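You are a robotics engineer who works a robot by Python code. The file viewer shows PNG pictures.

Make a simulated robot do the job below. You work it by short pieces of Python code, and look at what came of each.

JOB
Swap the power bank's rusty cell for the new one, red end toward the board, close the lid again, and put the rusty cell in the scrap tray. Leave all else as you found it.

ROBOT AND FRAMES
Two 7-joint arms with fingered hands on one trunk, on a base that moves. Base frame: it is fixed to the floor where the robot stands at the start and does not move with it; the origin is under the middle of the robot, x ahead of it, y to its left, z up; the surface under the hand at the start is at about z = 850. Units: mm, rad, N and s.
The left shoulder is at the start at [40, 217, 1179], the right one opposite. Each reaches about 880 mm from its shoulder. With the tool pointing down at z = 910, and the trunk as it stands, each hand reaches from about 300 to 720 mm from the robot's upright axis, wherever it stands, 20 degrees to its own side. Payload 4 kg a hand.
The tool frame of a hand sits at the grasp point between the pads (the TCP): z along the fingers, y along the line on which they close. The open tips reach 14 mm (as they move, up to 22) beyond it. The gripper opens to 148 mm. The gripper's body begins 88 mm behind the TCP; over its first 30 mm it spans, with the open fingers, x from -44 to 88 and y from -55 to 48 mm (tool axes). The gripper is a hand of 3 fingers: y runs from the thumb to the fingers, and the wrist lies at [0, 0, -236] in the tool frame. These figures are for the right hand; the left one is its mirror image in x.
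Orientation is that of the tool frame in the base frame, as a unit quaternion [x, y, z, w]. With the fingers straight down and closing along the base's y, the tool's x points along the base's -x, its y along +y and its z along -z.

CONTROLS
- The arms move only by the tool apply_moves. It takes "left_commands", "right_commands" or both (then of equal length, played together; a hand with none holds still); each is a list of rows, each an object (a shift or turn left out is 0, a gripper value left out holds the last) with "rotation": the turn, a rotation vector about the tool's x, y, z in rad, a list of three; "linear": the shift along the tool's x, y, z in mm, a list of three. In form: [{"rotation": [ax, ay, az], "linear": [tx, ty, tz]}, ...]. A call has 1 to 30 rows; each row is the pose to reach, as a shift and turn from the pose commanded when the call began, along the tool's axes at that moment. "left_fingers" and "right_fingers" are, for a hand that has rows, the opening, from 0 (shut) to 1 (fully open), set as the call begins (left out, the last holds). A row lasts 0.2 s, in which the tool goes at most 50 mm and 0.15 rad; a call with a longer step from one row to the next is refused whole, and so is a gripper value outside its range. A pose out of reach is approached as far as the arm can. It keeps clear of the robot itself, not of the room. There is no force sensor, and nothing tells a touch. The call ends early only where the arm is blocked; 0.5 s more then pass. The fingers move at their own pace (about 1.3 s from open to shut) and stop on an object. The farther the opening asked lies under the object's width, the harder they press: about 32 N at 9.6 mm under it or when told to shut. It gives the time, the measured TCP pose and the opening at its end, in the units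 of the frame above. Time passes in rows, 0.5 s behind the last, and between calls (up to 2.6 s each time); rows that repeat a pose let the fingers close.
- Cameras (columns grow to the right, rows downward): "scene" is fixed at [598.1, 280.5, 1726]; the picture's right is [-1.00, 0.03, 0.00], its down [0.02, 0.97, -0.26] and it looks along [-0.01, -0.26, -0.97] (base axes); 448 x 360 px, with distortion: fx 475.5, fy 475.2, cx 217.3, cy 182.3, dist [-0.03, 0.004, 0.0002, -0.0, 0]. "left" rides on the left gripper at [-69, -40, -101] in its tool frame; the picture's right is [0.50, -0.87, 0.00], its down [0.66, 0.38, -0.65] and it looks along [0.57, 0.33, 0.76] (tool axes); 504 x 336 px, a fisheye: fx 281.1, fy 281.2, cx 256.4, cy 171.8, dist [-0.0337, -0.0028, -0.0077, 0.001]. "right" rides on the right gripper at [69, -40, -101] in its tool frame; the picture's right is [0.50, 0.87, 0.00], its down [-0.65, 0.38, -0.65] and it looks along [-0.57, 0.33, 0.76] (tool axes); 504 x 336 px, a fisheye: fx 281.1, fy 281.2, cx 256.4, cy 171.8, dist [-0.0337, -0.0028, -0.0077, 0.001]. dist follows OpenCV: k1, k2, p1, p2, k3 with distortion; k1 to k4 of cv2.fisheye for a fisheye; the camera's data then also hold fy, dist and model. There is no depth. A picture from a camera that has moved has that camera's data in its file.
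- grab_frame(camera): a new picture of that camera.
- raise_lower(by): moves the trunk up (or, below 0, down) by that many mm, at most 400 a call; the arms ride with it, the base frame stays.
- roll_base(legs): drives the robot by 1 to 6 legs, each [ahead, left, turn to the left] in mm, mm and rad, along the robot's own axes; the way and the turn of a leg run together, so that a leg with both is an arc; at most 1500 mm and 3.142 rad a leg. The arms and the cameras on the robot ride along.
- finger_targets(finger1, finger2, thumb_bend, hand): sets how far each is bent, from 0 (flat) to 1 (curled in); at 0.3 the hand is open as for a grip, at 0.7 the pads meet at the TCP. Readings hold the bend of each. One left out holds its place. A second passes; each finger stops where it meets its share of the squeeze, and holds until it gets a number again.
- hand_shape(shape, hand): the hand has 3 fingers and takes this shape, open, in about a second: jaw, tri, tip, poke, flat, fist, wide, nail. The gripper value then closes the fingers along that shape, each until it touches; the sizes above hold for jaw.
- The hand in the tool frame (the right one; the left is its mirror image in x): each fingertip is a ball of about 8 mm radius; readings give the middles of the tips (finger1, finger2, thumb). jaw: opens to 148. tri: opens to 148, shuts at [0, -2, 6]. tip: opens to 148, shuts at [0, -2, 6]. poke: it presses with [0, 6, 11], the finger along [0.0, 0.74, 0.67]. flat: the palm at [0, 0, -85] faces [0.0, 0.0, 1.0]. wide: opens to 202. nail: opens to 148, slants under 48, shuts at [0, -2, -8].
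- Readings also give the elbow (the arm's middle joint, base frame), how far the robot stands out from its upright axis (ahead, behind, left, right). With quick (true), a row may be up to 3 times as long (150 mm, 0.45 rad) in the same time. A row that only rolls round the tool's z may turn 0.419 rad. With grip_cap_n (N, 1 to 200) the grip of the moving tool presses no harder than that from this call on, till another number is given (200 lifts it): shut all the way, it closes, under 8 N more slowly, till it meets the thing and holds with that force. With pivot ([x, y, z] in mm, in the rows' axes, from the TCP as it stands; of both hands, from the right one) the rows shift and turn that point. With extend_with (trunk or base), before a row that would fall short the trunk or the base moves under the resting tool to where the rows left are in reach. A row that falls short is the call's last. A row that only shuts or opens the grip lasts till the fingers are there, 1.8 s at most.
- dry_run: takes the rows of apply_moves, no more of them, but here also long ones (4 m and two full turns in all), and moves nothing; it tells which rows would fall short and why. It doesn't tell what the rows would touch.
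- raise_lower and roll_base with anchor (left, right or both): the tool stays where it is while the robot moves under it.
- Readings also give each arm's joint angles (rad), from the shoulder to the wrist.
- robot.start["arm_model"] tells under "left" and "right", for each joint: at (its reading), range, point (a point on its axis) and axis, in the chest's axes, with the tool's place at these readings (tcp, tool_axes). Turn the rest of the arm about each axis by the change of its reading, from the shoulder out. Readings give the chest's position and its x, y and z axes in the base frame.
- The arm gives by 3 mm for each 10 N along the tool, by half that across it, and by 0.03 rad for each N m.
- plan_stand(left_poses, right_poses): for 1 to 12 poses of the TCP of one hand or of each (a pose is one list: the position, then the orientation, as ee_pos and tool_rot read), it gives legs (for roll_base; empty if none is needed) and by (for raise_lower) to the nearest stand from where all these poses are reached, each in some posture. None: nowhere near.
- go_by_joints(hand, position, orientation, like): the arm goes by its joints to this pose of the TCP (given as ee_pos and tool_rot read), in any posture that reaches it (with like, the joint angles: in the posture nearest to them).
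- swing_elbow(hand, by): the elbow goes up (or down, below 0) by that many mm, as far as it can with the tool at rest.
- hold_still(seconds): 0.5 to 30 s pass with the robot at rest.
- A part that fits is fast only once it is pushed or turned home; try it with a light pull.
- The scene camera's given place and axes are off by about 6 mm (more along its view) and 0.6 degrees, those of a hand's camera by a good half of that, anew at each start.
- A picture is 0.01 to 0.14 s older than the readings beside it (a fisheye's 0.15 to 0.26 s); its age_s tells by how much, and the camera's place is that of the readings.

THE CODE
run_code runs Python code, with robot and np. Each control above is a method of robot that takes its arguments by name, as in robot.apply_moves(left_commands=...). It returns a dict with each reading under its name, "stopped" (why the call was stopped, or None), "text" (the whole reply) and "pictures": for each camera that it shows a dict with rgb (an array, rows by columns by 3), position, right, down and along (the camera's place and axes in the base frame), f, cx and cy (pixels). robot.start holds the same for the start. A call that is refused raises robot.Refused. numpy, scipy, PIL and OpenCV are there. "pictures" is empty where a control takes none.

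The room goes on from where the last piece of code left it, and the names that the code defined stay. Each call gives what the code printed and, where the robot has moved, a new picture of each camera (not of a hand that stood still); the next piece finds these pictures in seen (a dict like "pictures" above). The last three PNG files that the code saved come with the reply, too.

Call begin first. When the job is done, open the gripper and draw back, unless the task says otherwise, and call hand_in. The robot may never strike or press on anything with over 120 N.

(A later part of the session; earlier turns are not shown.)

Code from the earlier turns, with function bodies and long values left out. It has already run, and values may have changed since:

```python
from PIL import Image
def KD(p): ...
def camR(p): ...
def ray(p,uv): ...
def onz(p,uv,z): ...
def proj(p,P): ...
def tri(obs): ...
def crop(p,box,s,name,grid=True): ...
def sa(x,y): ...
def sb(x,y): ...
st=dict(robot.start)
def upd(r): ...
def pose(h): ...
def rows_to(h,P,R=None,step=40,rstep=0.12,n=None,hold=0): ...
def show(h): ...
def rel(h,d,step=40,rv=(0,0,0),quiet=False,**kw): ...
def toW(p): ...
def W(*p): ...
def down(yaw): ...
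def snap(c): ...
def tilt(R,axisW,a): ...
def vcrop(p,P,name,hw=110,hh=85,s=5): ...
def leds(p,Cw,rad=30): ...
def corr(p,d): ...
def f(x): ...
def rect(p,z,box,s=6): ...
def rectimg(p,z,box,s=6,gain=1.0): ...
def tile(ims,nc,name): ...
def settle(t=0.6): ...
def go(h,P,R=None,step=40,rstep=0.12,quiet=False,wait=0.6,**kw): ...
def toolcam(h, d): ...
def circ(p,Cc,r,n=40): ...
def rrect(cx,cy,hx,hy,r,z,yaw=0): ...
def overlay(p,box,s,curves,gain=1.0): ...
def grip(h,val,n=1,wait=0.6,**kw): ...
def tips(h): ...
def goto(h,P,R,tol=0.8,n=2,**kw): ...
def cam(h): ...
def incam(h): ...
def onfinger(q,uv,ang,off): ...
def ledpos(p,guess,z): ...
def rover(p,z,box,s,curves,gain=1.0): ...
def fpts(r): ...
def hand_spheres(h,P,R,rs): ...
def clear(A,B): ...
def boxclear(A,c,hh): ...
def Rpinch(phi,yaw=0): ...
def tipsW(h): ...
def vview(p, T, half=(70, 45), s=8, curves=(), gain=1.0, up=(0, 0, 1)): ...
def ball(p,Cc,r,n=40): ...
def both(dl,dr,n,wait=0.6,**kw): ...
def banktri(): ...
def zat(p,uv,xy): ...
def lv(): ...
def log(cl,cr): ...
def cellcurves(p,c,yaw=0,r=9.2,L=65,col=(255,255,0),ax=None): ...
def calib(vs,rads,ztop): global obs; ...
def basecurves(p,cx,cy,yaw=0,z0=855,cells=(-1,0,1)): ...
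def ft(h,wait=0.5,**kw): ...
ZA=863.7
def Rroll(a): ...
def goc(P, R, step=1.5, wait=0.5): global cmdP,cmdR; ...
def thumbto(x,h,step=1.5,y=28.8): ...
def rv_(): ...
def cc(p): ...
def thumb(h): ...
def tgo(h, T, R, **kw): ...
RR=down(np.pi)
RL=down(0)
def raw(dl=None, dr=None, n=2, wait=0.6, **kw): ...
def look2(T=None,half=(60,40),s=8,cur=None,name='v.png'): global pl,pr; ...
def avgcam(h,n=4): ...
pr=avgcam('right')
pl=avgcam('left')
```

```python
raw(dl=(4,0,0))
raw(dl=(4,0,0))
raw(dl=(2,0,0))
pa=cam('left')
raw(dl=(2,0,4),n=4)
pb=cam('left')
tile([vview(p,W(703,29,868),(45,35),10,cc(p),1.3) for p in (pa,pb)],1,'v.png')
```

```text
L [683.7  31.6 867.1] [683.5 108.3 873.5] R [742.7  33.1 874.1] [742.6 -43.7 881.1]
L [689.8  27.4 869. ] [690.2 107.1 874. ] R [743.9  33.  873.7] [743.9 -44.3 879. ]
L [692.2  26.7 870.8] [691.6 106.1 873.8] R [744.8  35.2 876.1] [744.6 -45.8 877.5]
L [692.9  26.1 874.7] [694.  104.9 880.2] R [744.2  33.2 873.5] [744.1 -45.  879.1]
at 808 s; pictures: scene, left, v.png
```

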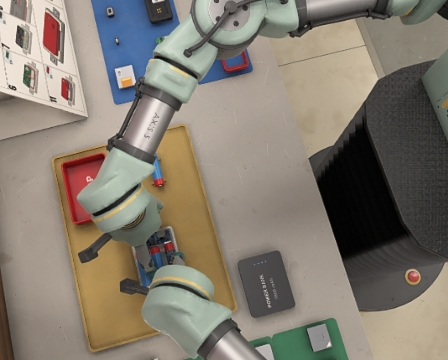

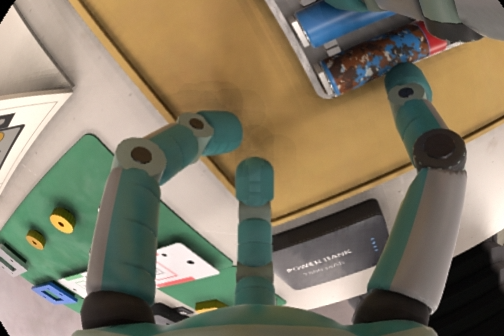

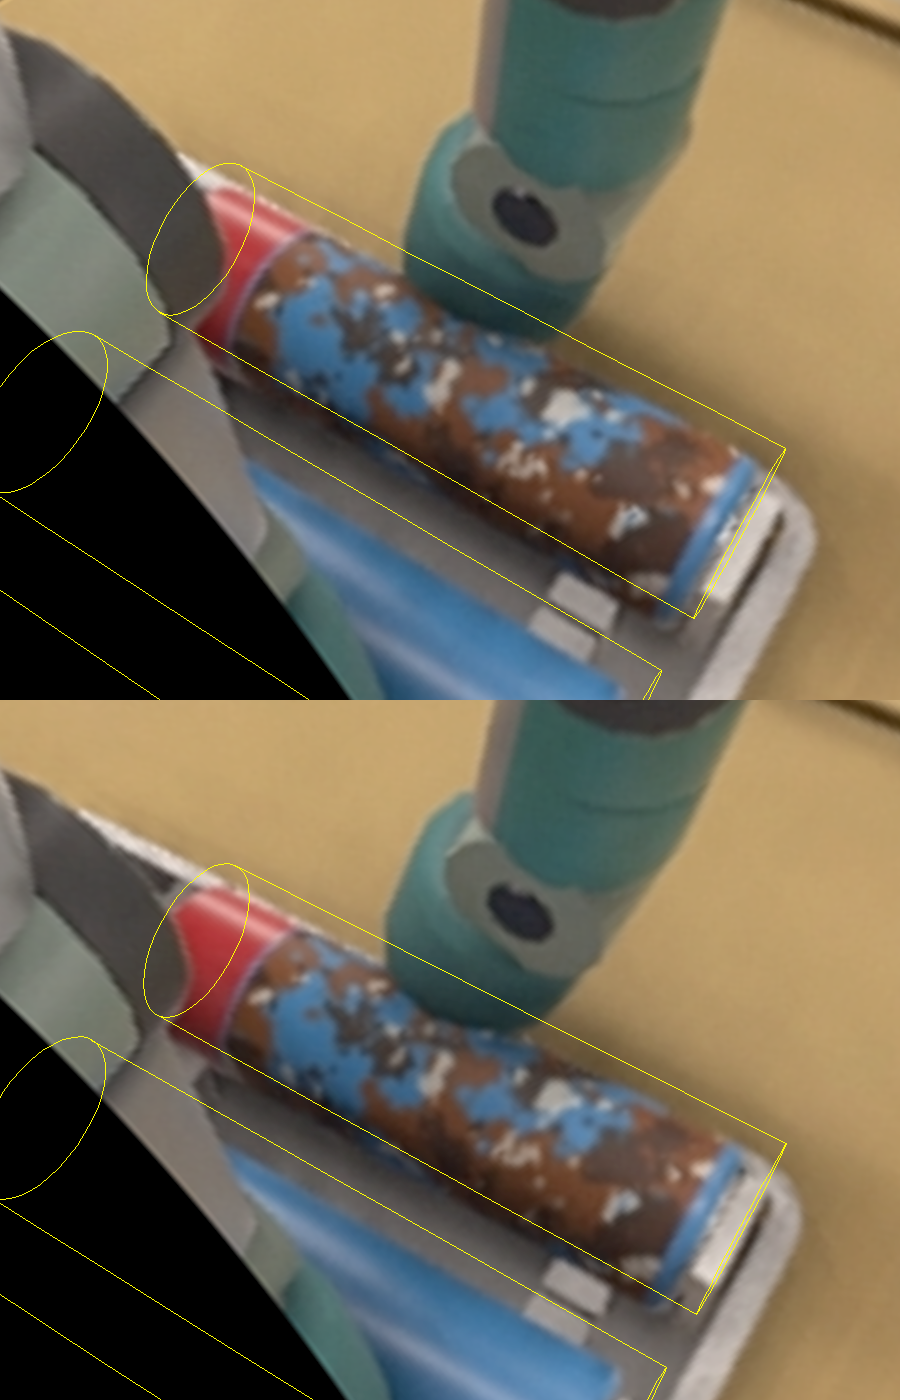

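```python
seq=[]
def lc(box=(300,0,490,110),s=5):
    p=cam('left'); im=Image.fromarray(p['rgb']).crop(box).resize(((box[2]-box[0])*s,(box[3]-box[1])*s),Image.BICUBIC); seq.append(im); return p
raw(dl=(-5,2,0),dr=(0,0,-1))
raw(dl=(0,0,-2.5)); lc()
raw(dl=(4,0,0)); lc()
raw(dl=(3,0,0)); lc()
raw(dl=(3,0,0)); lc()
raw(dl=(1.5,0,3),n=3); lc()
raw(dl=(1.5,0,3),n=3); lc()
tile(seq,2,'v.png')
```

```text
L [687.6  31.8 872.3] [687.8 109.5 878.2] R [743.5  34.  873.8] [742.7 -45.5 876.9]
L [688.1  34.  871. ] [688.1 111.7 876.7] R [743.8  33.3 873.4] [743.3 -43.6 879.3]
L [690.1  31.2 870.8] [690.9 108.4 876.7] R [744.5  34.1 873.1] [744.  -44.4 877.3]
L [691.9  31.  873.5] [693.7 109.6 875.9] R [744.4  34.3 873.7] [744.3 -46.5 876. ]
L [693.6  30.2 872.2] [694.6 108.3 877.8] R [745.9  33.3 871.8] [744.3 -44.1 879.1]
L [696.7  28.6 875. ] [697.4 108.9 878.9] R [745.8  33.4 874.6] [744.8 -47.4 876.8]
L [700.7  30.5 879.8] [700.6 108.4 884.9] R [745.5  33.3 874. ] [744.  -44.8 878.2]
at 822 s; pictures: scene, left, v.png
```

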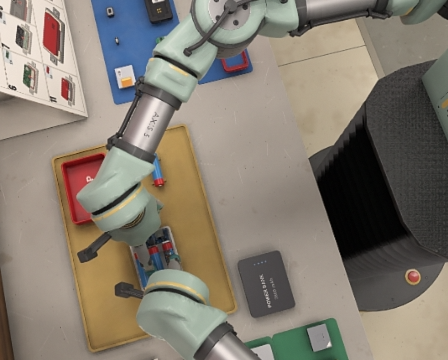

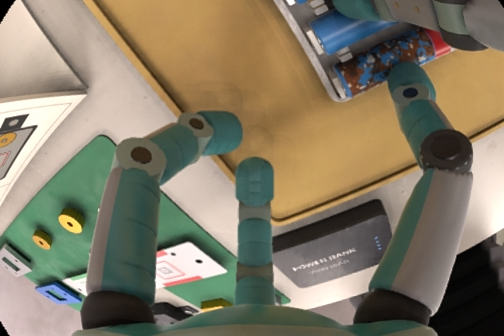

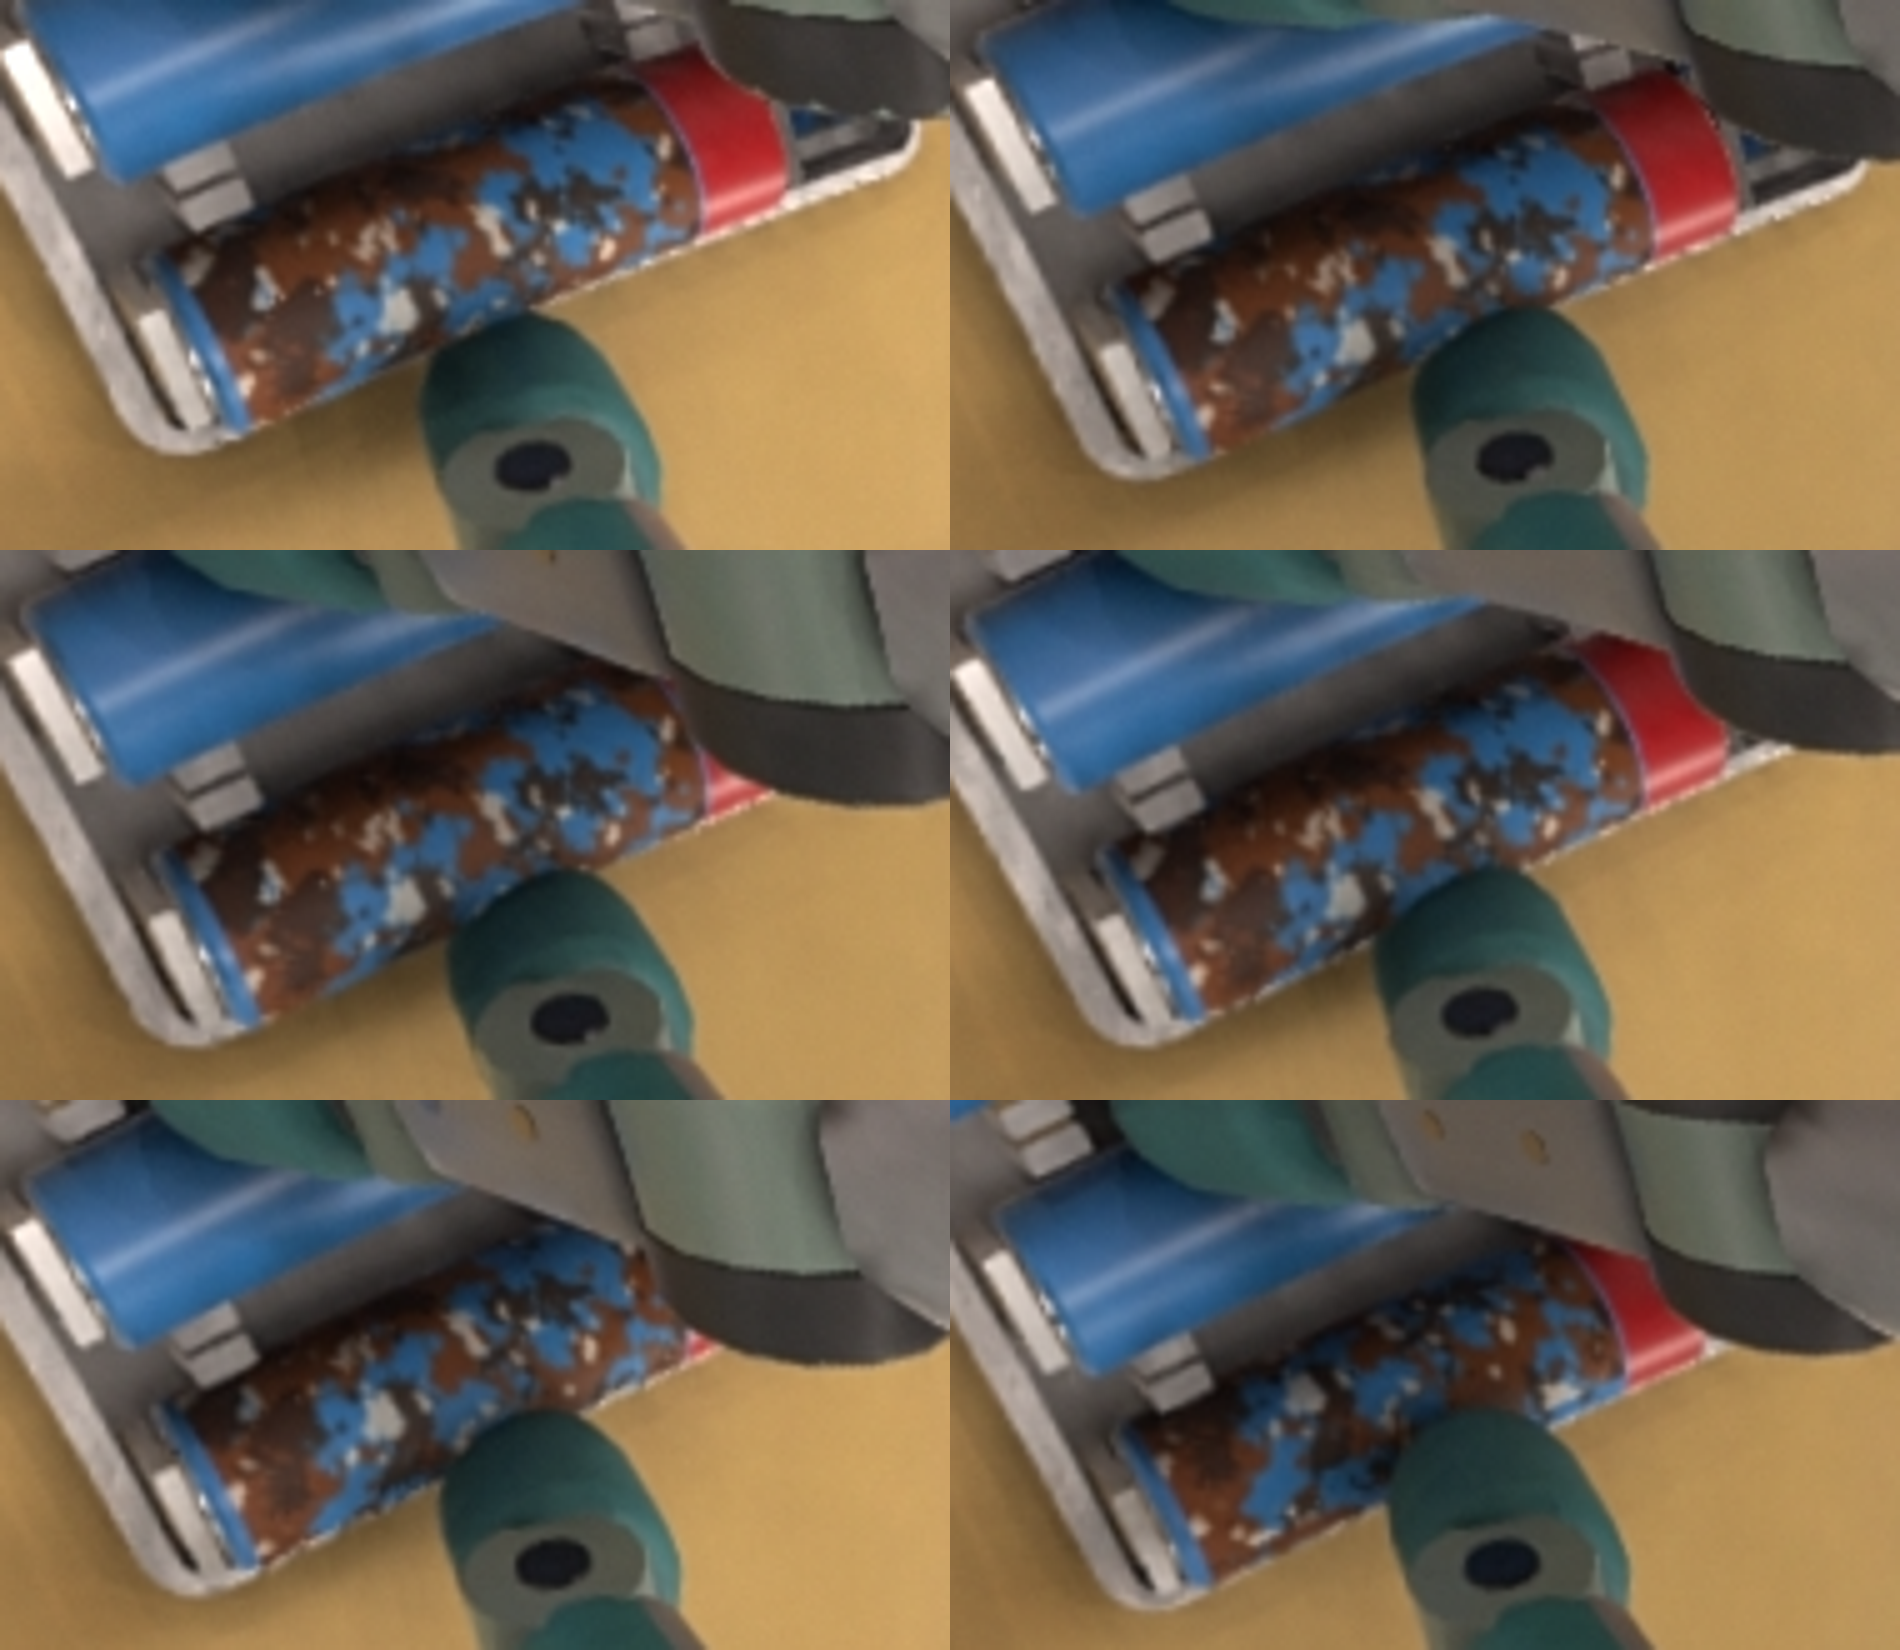

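```python
raw(dl=(-13,0,0))
raw(dr=(0,0,4))
print('far groove',thumb('right'))
gx=thumb('right')[0]-25.8
raw(dr=(0,0,9))
tgo('right',(gx,30,886),RR,step=10)
tgo('right',(gx,30,878),RR,step=3)
raw(dr=(0,0,-4.5))
tgo('left',(gx-31,30,871),RL,step=3)
seq=[]
def rc(box=(30,20,220,170),s=4):
    p=cam('right'); im=Image.fromarray(p['rgb']).crop(box).resize(((box[2]-box[0])*s,(box[3]-box[1])*s),Image.BICUBIC); seq.append(im); return p
lc(); rc()
tile(seq,2,'v.png')
```

```text
L [689.8  30.4 875.3] [689.2 108.3 881.1] R [743.2  34.2 873. ] [743.2 -44.5 877.8]
L [689.1  30.4 876.6] [688.7 108.2 882.4] R [742.4  38.9 876.7] [743.3 -45.4 879.2]
far groove [742.41  38.95 876.69]
L [689.3  30.4 876.5] [688.9 108.2 882.3] R [741.6  30.5 882.3] [741.7 -45.4 888.7]
right thumb [717.8  29.5 885.5] give [ 1.2 -0.5 -0.5]
right thumb [716.4  29.1 879.4] give [-0.2 -0.9  1.4]
L [689.2  31.6 877.3] [688.6 109.4 883.1] R [717.1  28.8 874.4] [716.9 -44.9 880.7]
left thumb [686.9  30.  870.2] give [ 1.3 -0.  -0.8]
at 835 s; pictures: scene, right, left, v.png
```

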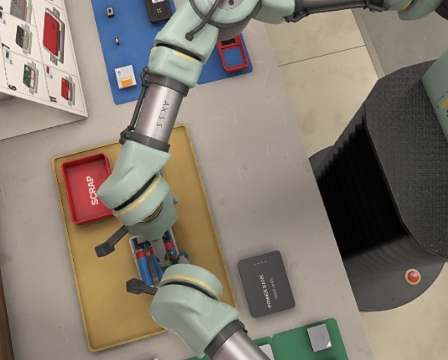

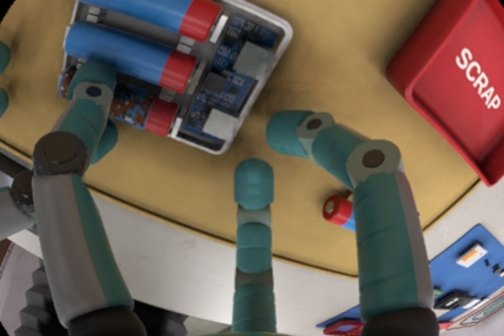

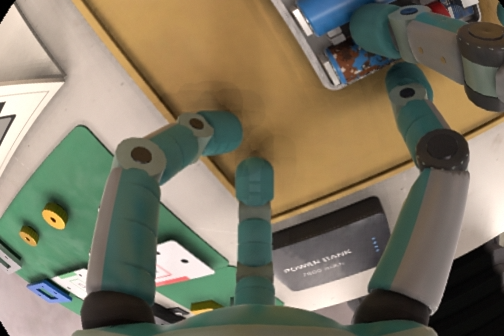

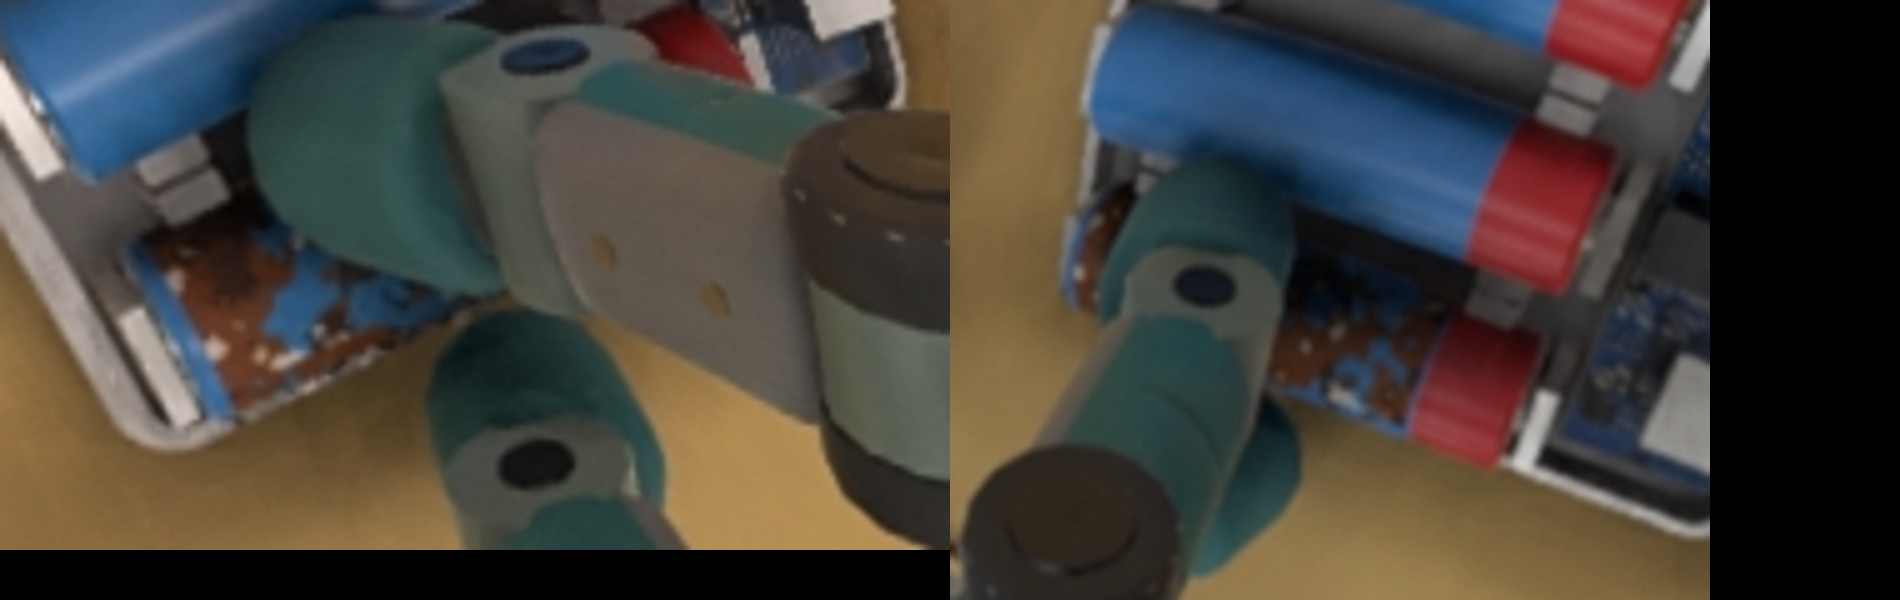

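```python
seq=[]
raw(dl=(4,0,0.5),dr=(0,0,-0.5)); lc(); rc()
raw(dl=(5,0,-0.5),dr=(-5,0,-0.5),n=4); lc(); rc()
raw(dl=(0,0,6),dr=(0,0,6),n=4); lc(); rc()
tile(seq,2,'v.png')
```

```text
L [689.8  29.9 871.1] [689.1 107.7 877. ] R [717.2  31.6 874.8] [717.3 -46.2 880.5]
L [693.4  28.7 871.7] [693.8 107.2 876. ] R [712.8  33.6 881. ] [712.5 -47.3 881.8]
L [693.7  28.1 876.4] [693.8 108.1 881.2] R [712.   35.9 882. ] [712.  -46.1 887. ]
at 841 s; pictures: scene, right, left, v.png
```

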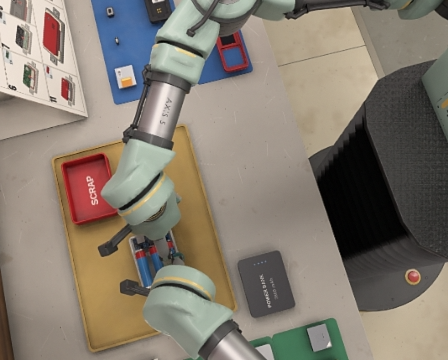

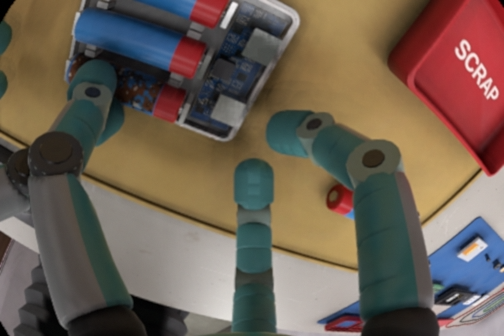

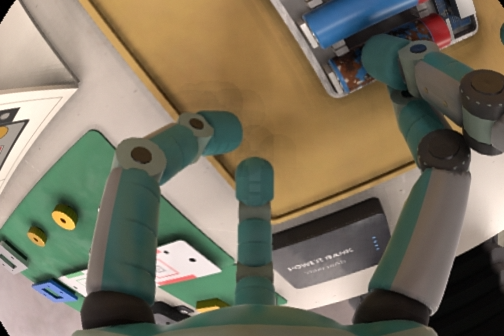

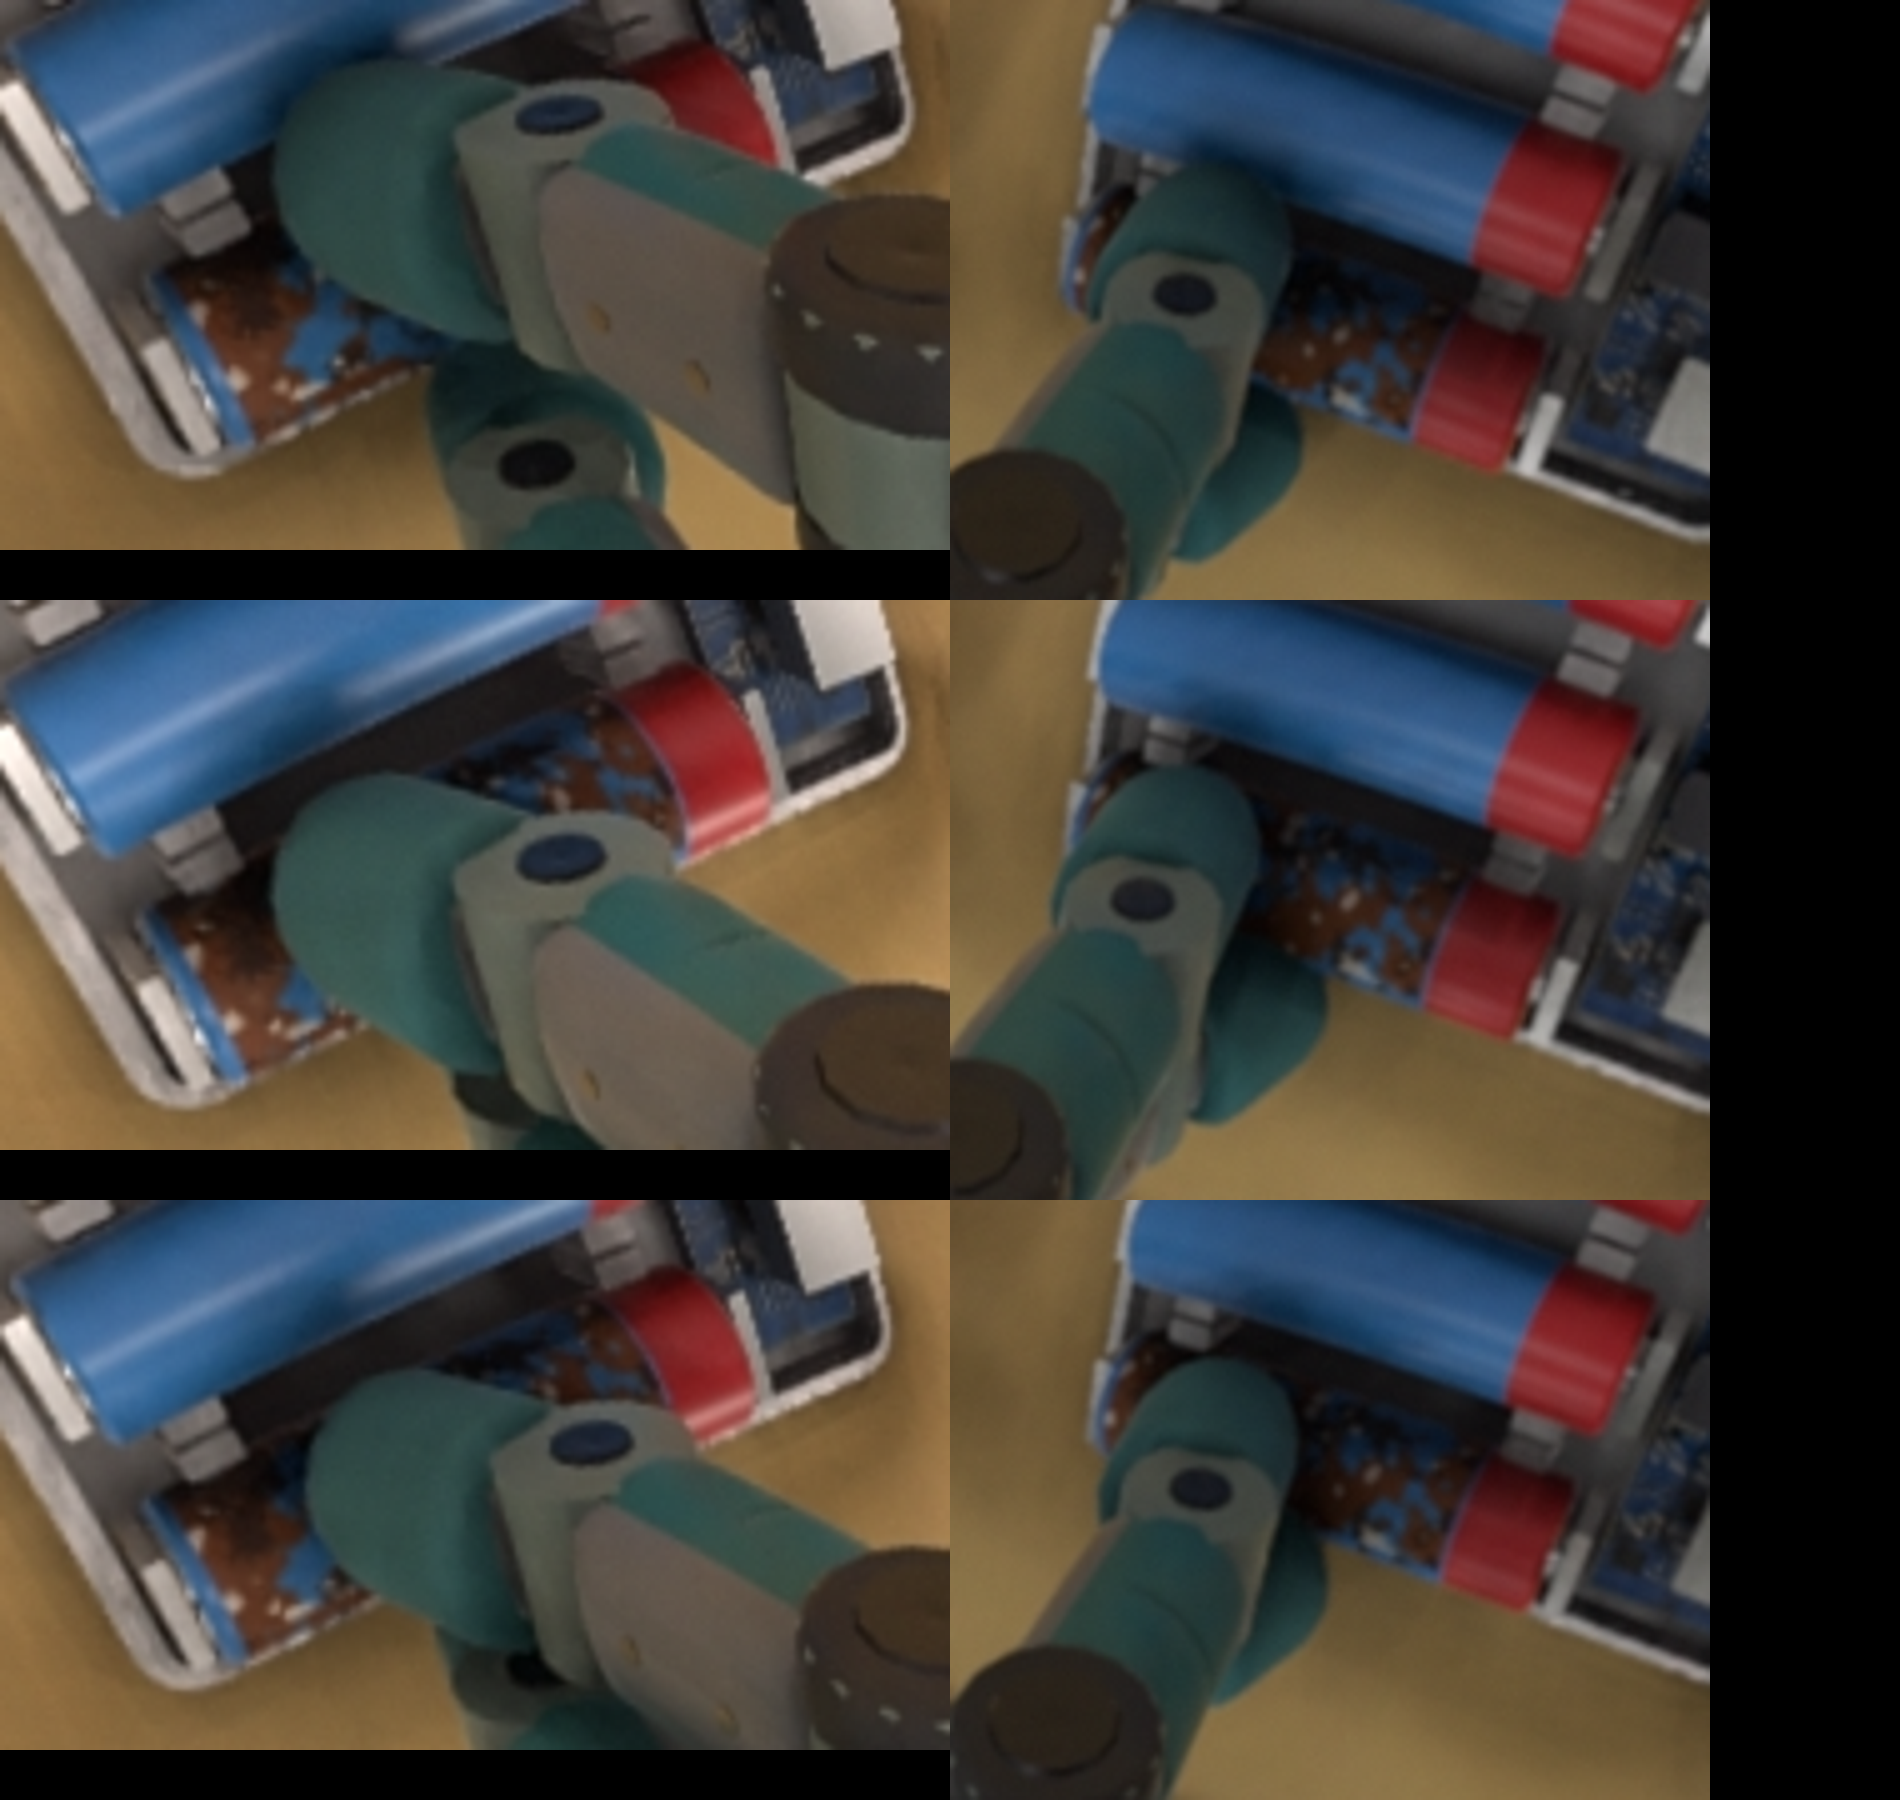

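```python
raw(dl=(-8,0,8),dr=(3,0,8))
raw(dl=(-10,15,50),dr=(0,0,25),n=5)
go('left',W(600,260,1010),RL,step=30)
RE=down(np.radians(150))
go('right',W(682,29.5,925),RE,step=20)
ft('right',finger1=0.5,thumb_bend=0.5,finger2=0.3)
print(tipsW('right'))
pr=cam('right')
Image.fromarray(pr['rgb']).resize((1008,672),Image.LANCZOS).save('r.png')
```

```text
L [685.4  29.8 884.9] [685.4 108.1 890.7] R [714.1  30.9 887.7] [714.9 -45.2 893.6]
L [676.4  43.3 934.5] [676.4 121.6 940.3] R [715.7  29.6 911.8] [716.5 -46.5 917.7]
left t 847.1 pos [ 518.2  398.4 1010.4] W [ 599.36  260.81 1010.4 ] z [0.002, -0.002, -1.0] y [-0.242, 0.97, -0.002] w 71.8
right t 849.7 pos [654.4 193.9 925.7] W [681.89  29.38 925.7 ] z [-0.003, -0.004, -1.0] y [-0.275, -0.961, 0.004] w 70.0
right fingers w 62.9 bend [0.5, 0.3, 0.49] tips [[38.6, 22.1, 5.7], [-71.3, 40.8, 5.8], [-0.3, -44.5, 5.5]]
[[704.31  -9.04 920.04]
 [599.72  29.55 920.17]
 [703.8   68.09 920.01]]
at 852 s; pictures: scene, right, left, r.png
```

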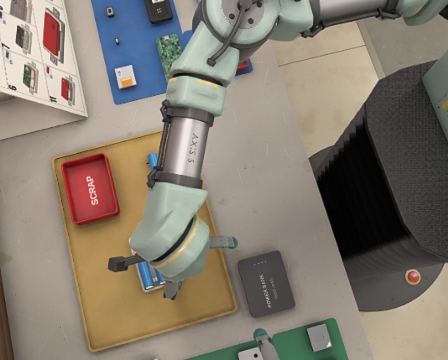

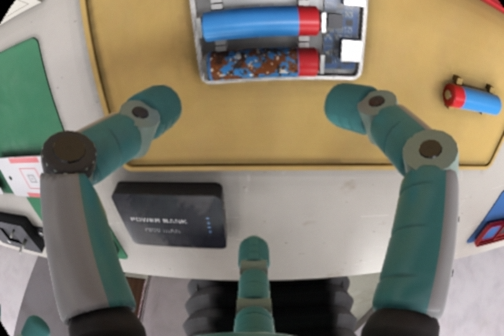

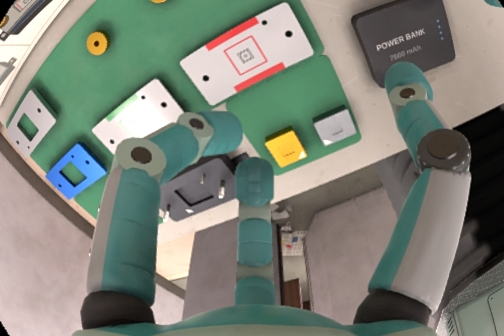

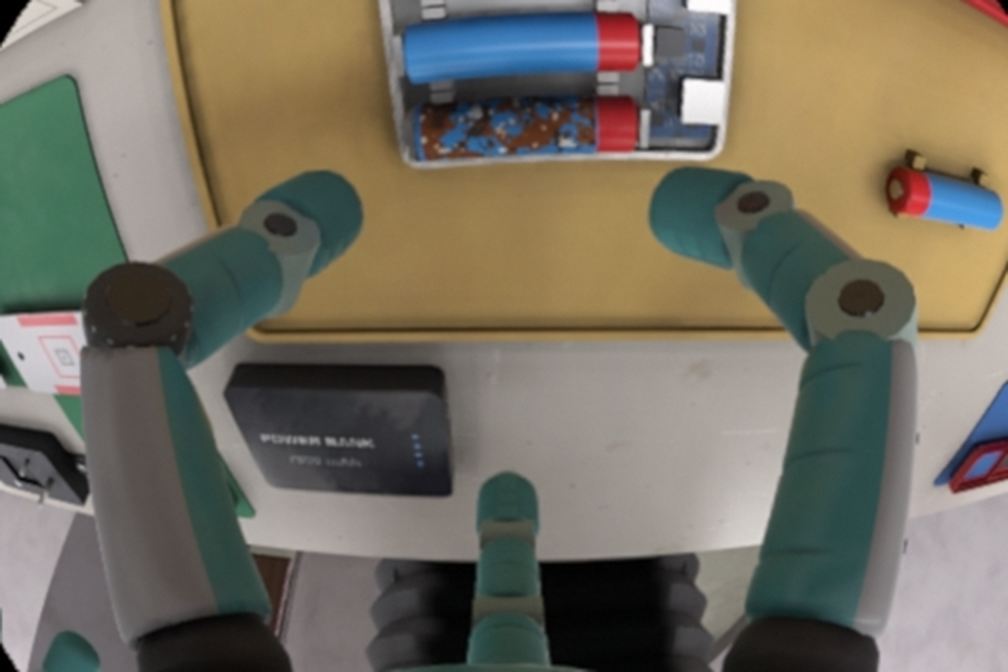

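```python
ft('right',finger1=0.47,thumb_bend=0.47,finger2=0.42)
goto('right',W(681,27,897),RE,step=8)
print(tipsW('right'))
pr=avgcam('right',3)
cur=cellcurves(pr,(703.5,27,ZA))+cellcurves(pr,(729.3,27,ZA))
P,R=pose('right')
for t in st['right_fingertips']: cur.append((ball(pr,P+R.apply(t),8),(255,0,255)))
vview(pr,W(704,27,872),(65,32),12,cur,1.3).save('v.png')
```

```text
right fingers w 72.3 bend [0.47, 0.42, 0.47] tips [[44.5, 25.3, 6.5], [-52.5, 30.3, 6.3], [-0.6, -51.2, 6.5]]
right t 858.9 pos [653.5 191.2 896.6] W [680.36  26.98 896.6 ] z [-0.004, 0.003, -1.0] y [-0.275, -0.961, -0.001] w 72.3
[[706.21 -17.17 889.88]
 [619.73  27.03 890.48]
 [705.44  71.63 890.18]]
at 859 s; pictures: scene, right, v.png
```

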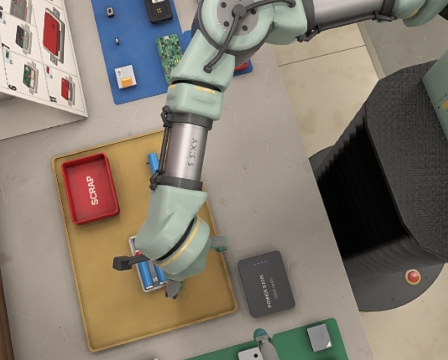

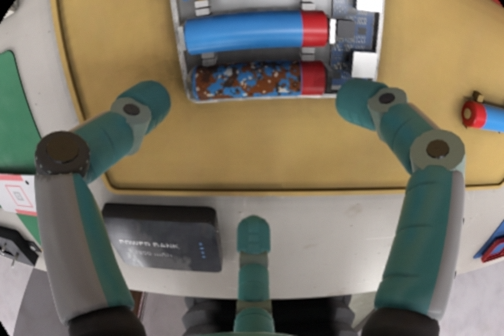

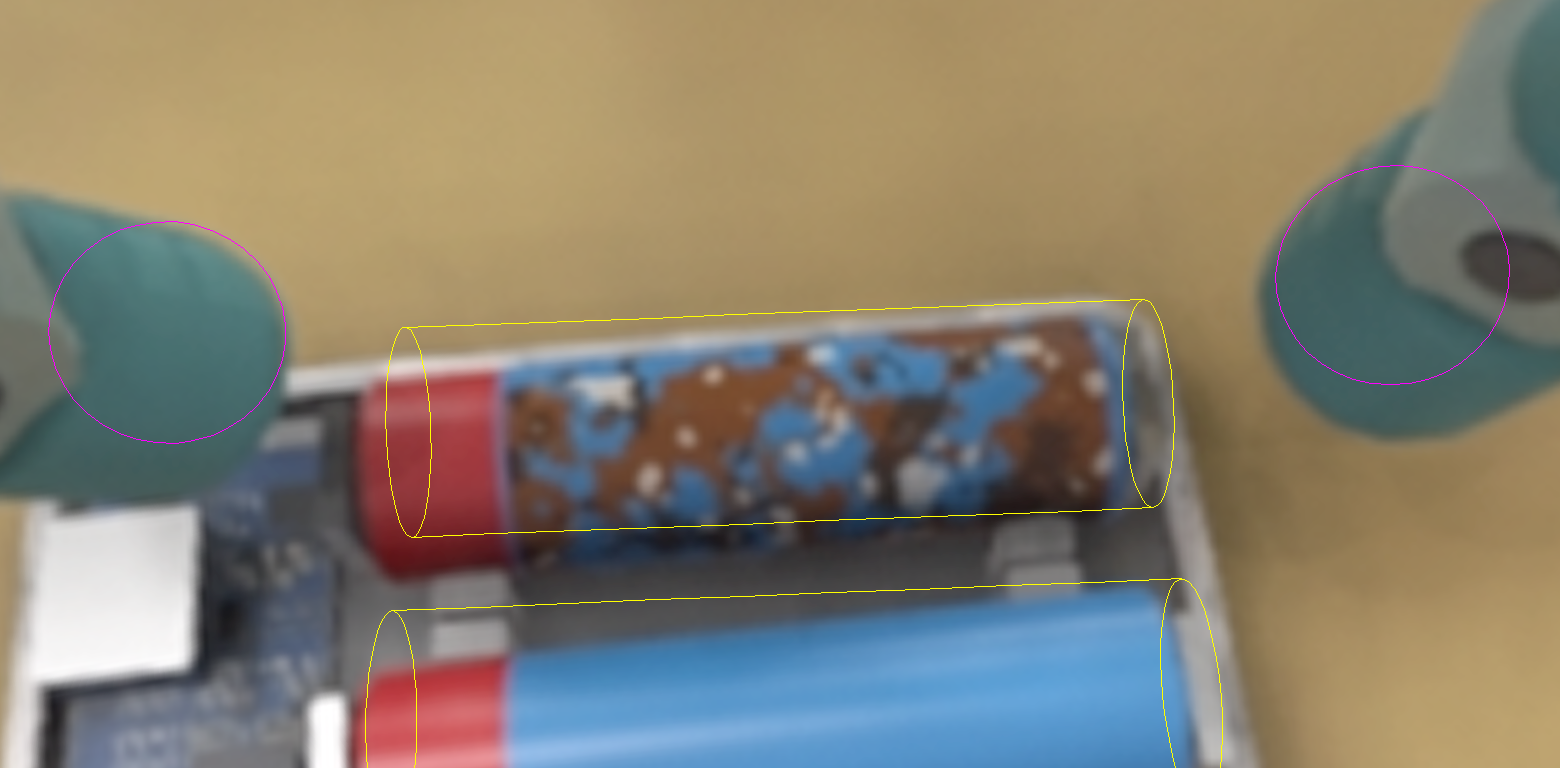

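```python
RE=down(np.radians(151.8))
def mid(h='right'): t=tipsW(h); return (t[0]+t[2])/2
def mgo(T,R,**kw):
    t=np.array(st['right_fingertips']); m=(t[0]+t[2])/2
    go('right',W(*T)-R.apply(m),R,quiet=True,**kw); tw=tipsW('right'); print('mid',mid().round(1),'f1',tw[0].round(1),'th',tw[2].round(1),'gap',round(np.linalg.norm(tw[0]-tw[2]),1))
def rraw(d,n=2,wait=0.6,**kw):
    P,R=pose('right'); v=R.inv().apply(W(*d))
    r=upd(robot.apply_moves(right_commands=[{'linear':(v*(i+1)/n).tolist(),'rotation':[0,0,0]} for i in range(n)],**kw))
    if r.get('stopped'): print('STOP',r['stopped'])
    if wait: settle(wait)
    tw=tipsW('right'); print('mid',mid().round(1),'f1',tw[0].round(1),'th',tw[2].round(1),'gap',round(np.linalg.norm(tw[0]-tw[2]),1))
ft('right',finger1=0.485,thumb_bend=0.485)
mgo((704.5,25.5,884),RE,step=5,grip_cap_n=8)
mgo((704.5,25.5,879),RE,step=3)
seq=[]
def rv(half=(60,24),s=12,T=None):
    p=cam('right'); P,R=pose('right'); cur=[(ball(p,P+R.apply(t),8),(255,0,255)) for t in st['right_fingertips']]
    seq.append(vview(p,W(704,25.5,872) if T is None else W(*T),half,s,cur,1.3)); return p
rv()
rraw((0,0,-2.5)); rv()
tile(seq,1,'v.png')
```

```text
right fingers w 70.0 bend [0.48, 0.42, 0.48] tips [[42.9, 25.1, 6.2], [-52.5, 30.3, 6.3], [-0.2, -49.5, 6.2]]
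mid [705.   25.4 883.4] f1 [706.3 -17.7 883.4] th [703.8  68.4 883.4] gap 86.2
mid [704.9  25.3 879.6] f1 [706.1 -17.8 879.6] th [703.7  68.4 879.6] gap 86.2
mid [704.3  25.6 877.6] f1 [705.5 -17.4 877.6] th [703.1  68.7 877.6] gap 86.2
at 865 s; pictures: scene, right, v.png
```

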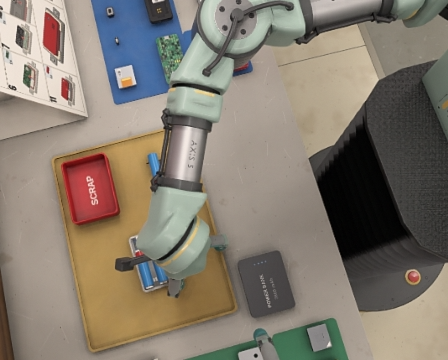

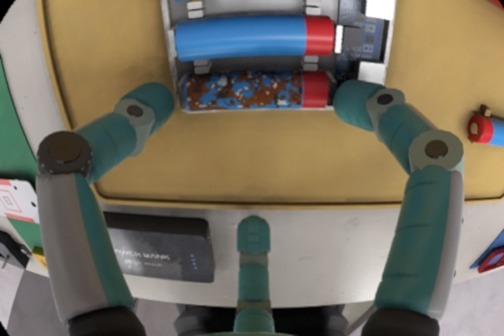

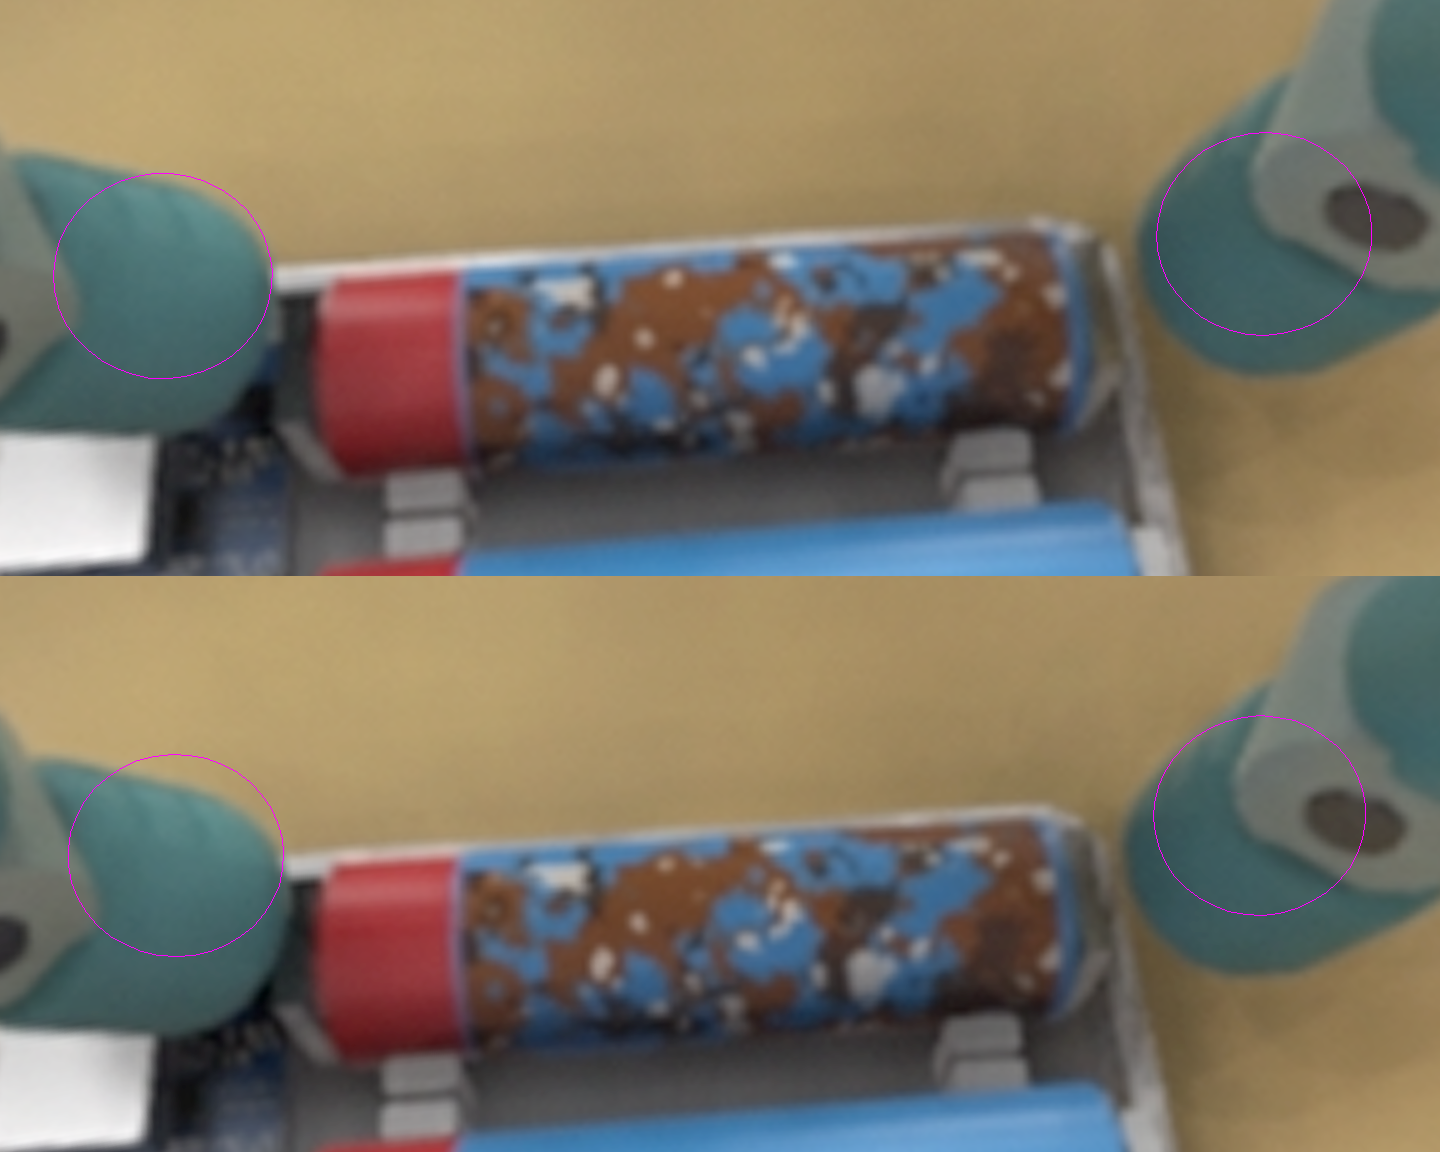

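```python
seq=[]
rraw((0,-0.5,-1.5))
ft('right',finger1=0.54,thumb_bend=0.54); print(tipsW('right')); rv()
rraw((0,0,6),n=4); rv()
tile(seq,1,'v.png')
```

```text
mid [704.4  24.9 874.6] f1 [705.6 -18.2 874.6] th [703.1  68.  874.6] gap 86.2
right fingers w 60.5 bend [0.49, 0.42, 0.53] tips [[39.2, 25.5, 5.4], [-52.5, 30.3, 6.3], [0.0, -38.7, 6.0]]
[[701.45 -16.92 876.39]
 [618.42  22.31 875.66]
 [697.35  58.19 875.71]]
mid [699.1  23.3 881.9] f1 [700.1 -11.1 882.8] th [698.1  57.7 880.9] gap 68.9
at 870 s; pictures: scene, right, v.png
```

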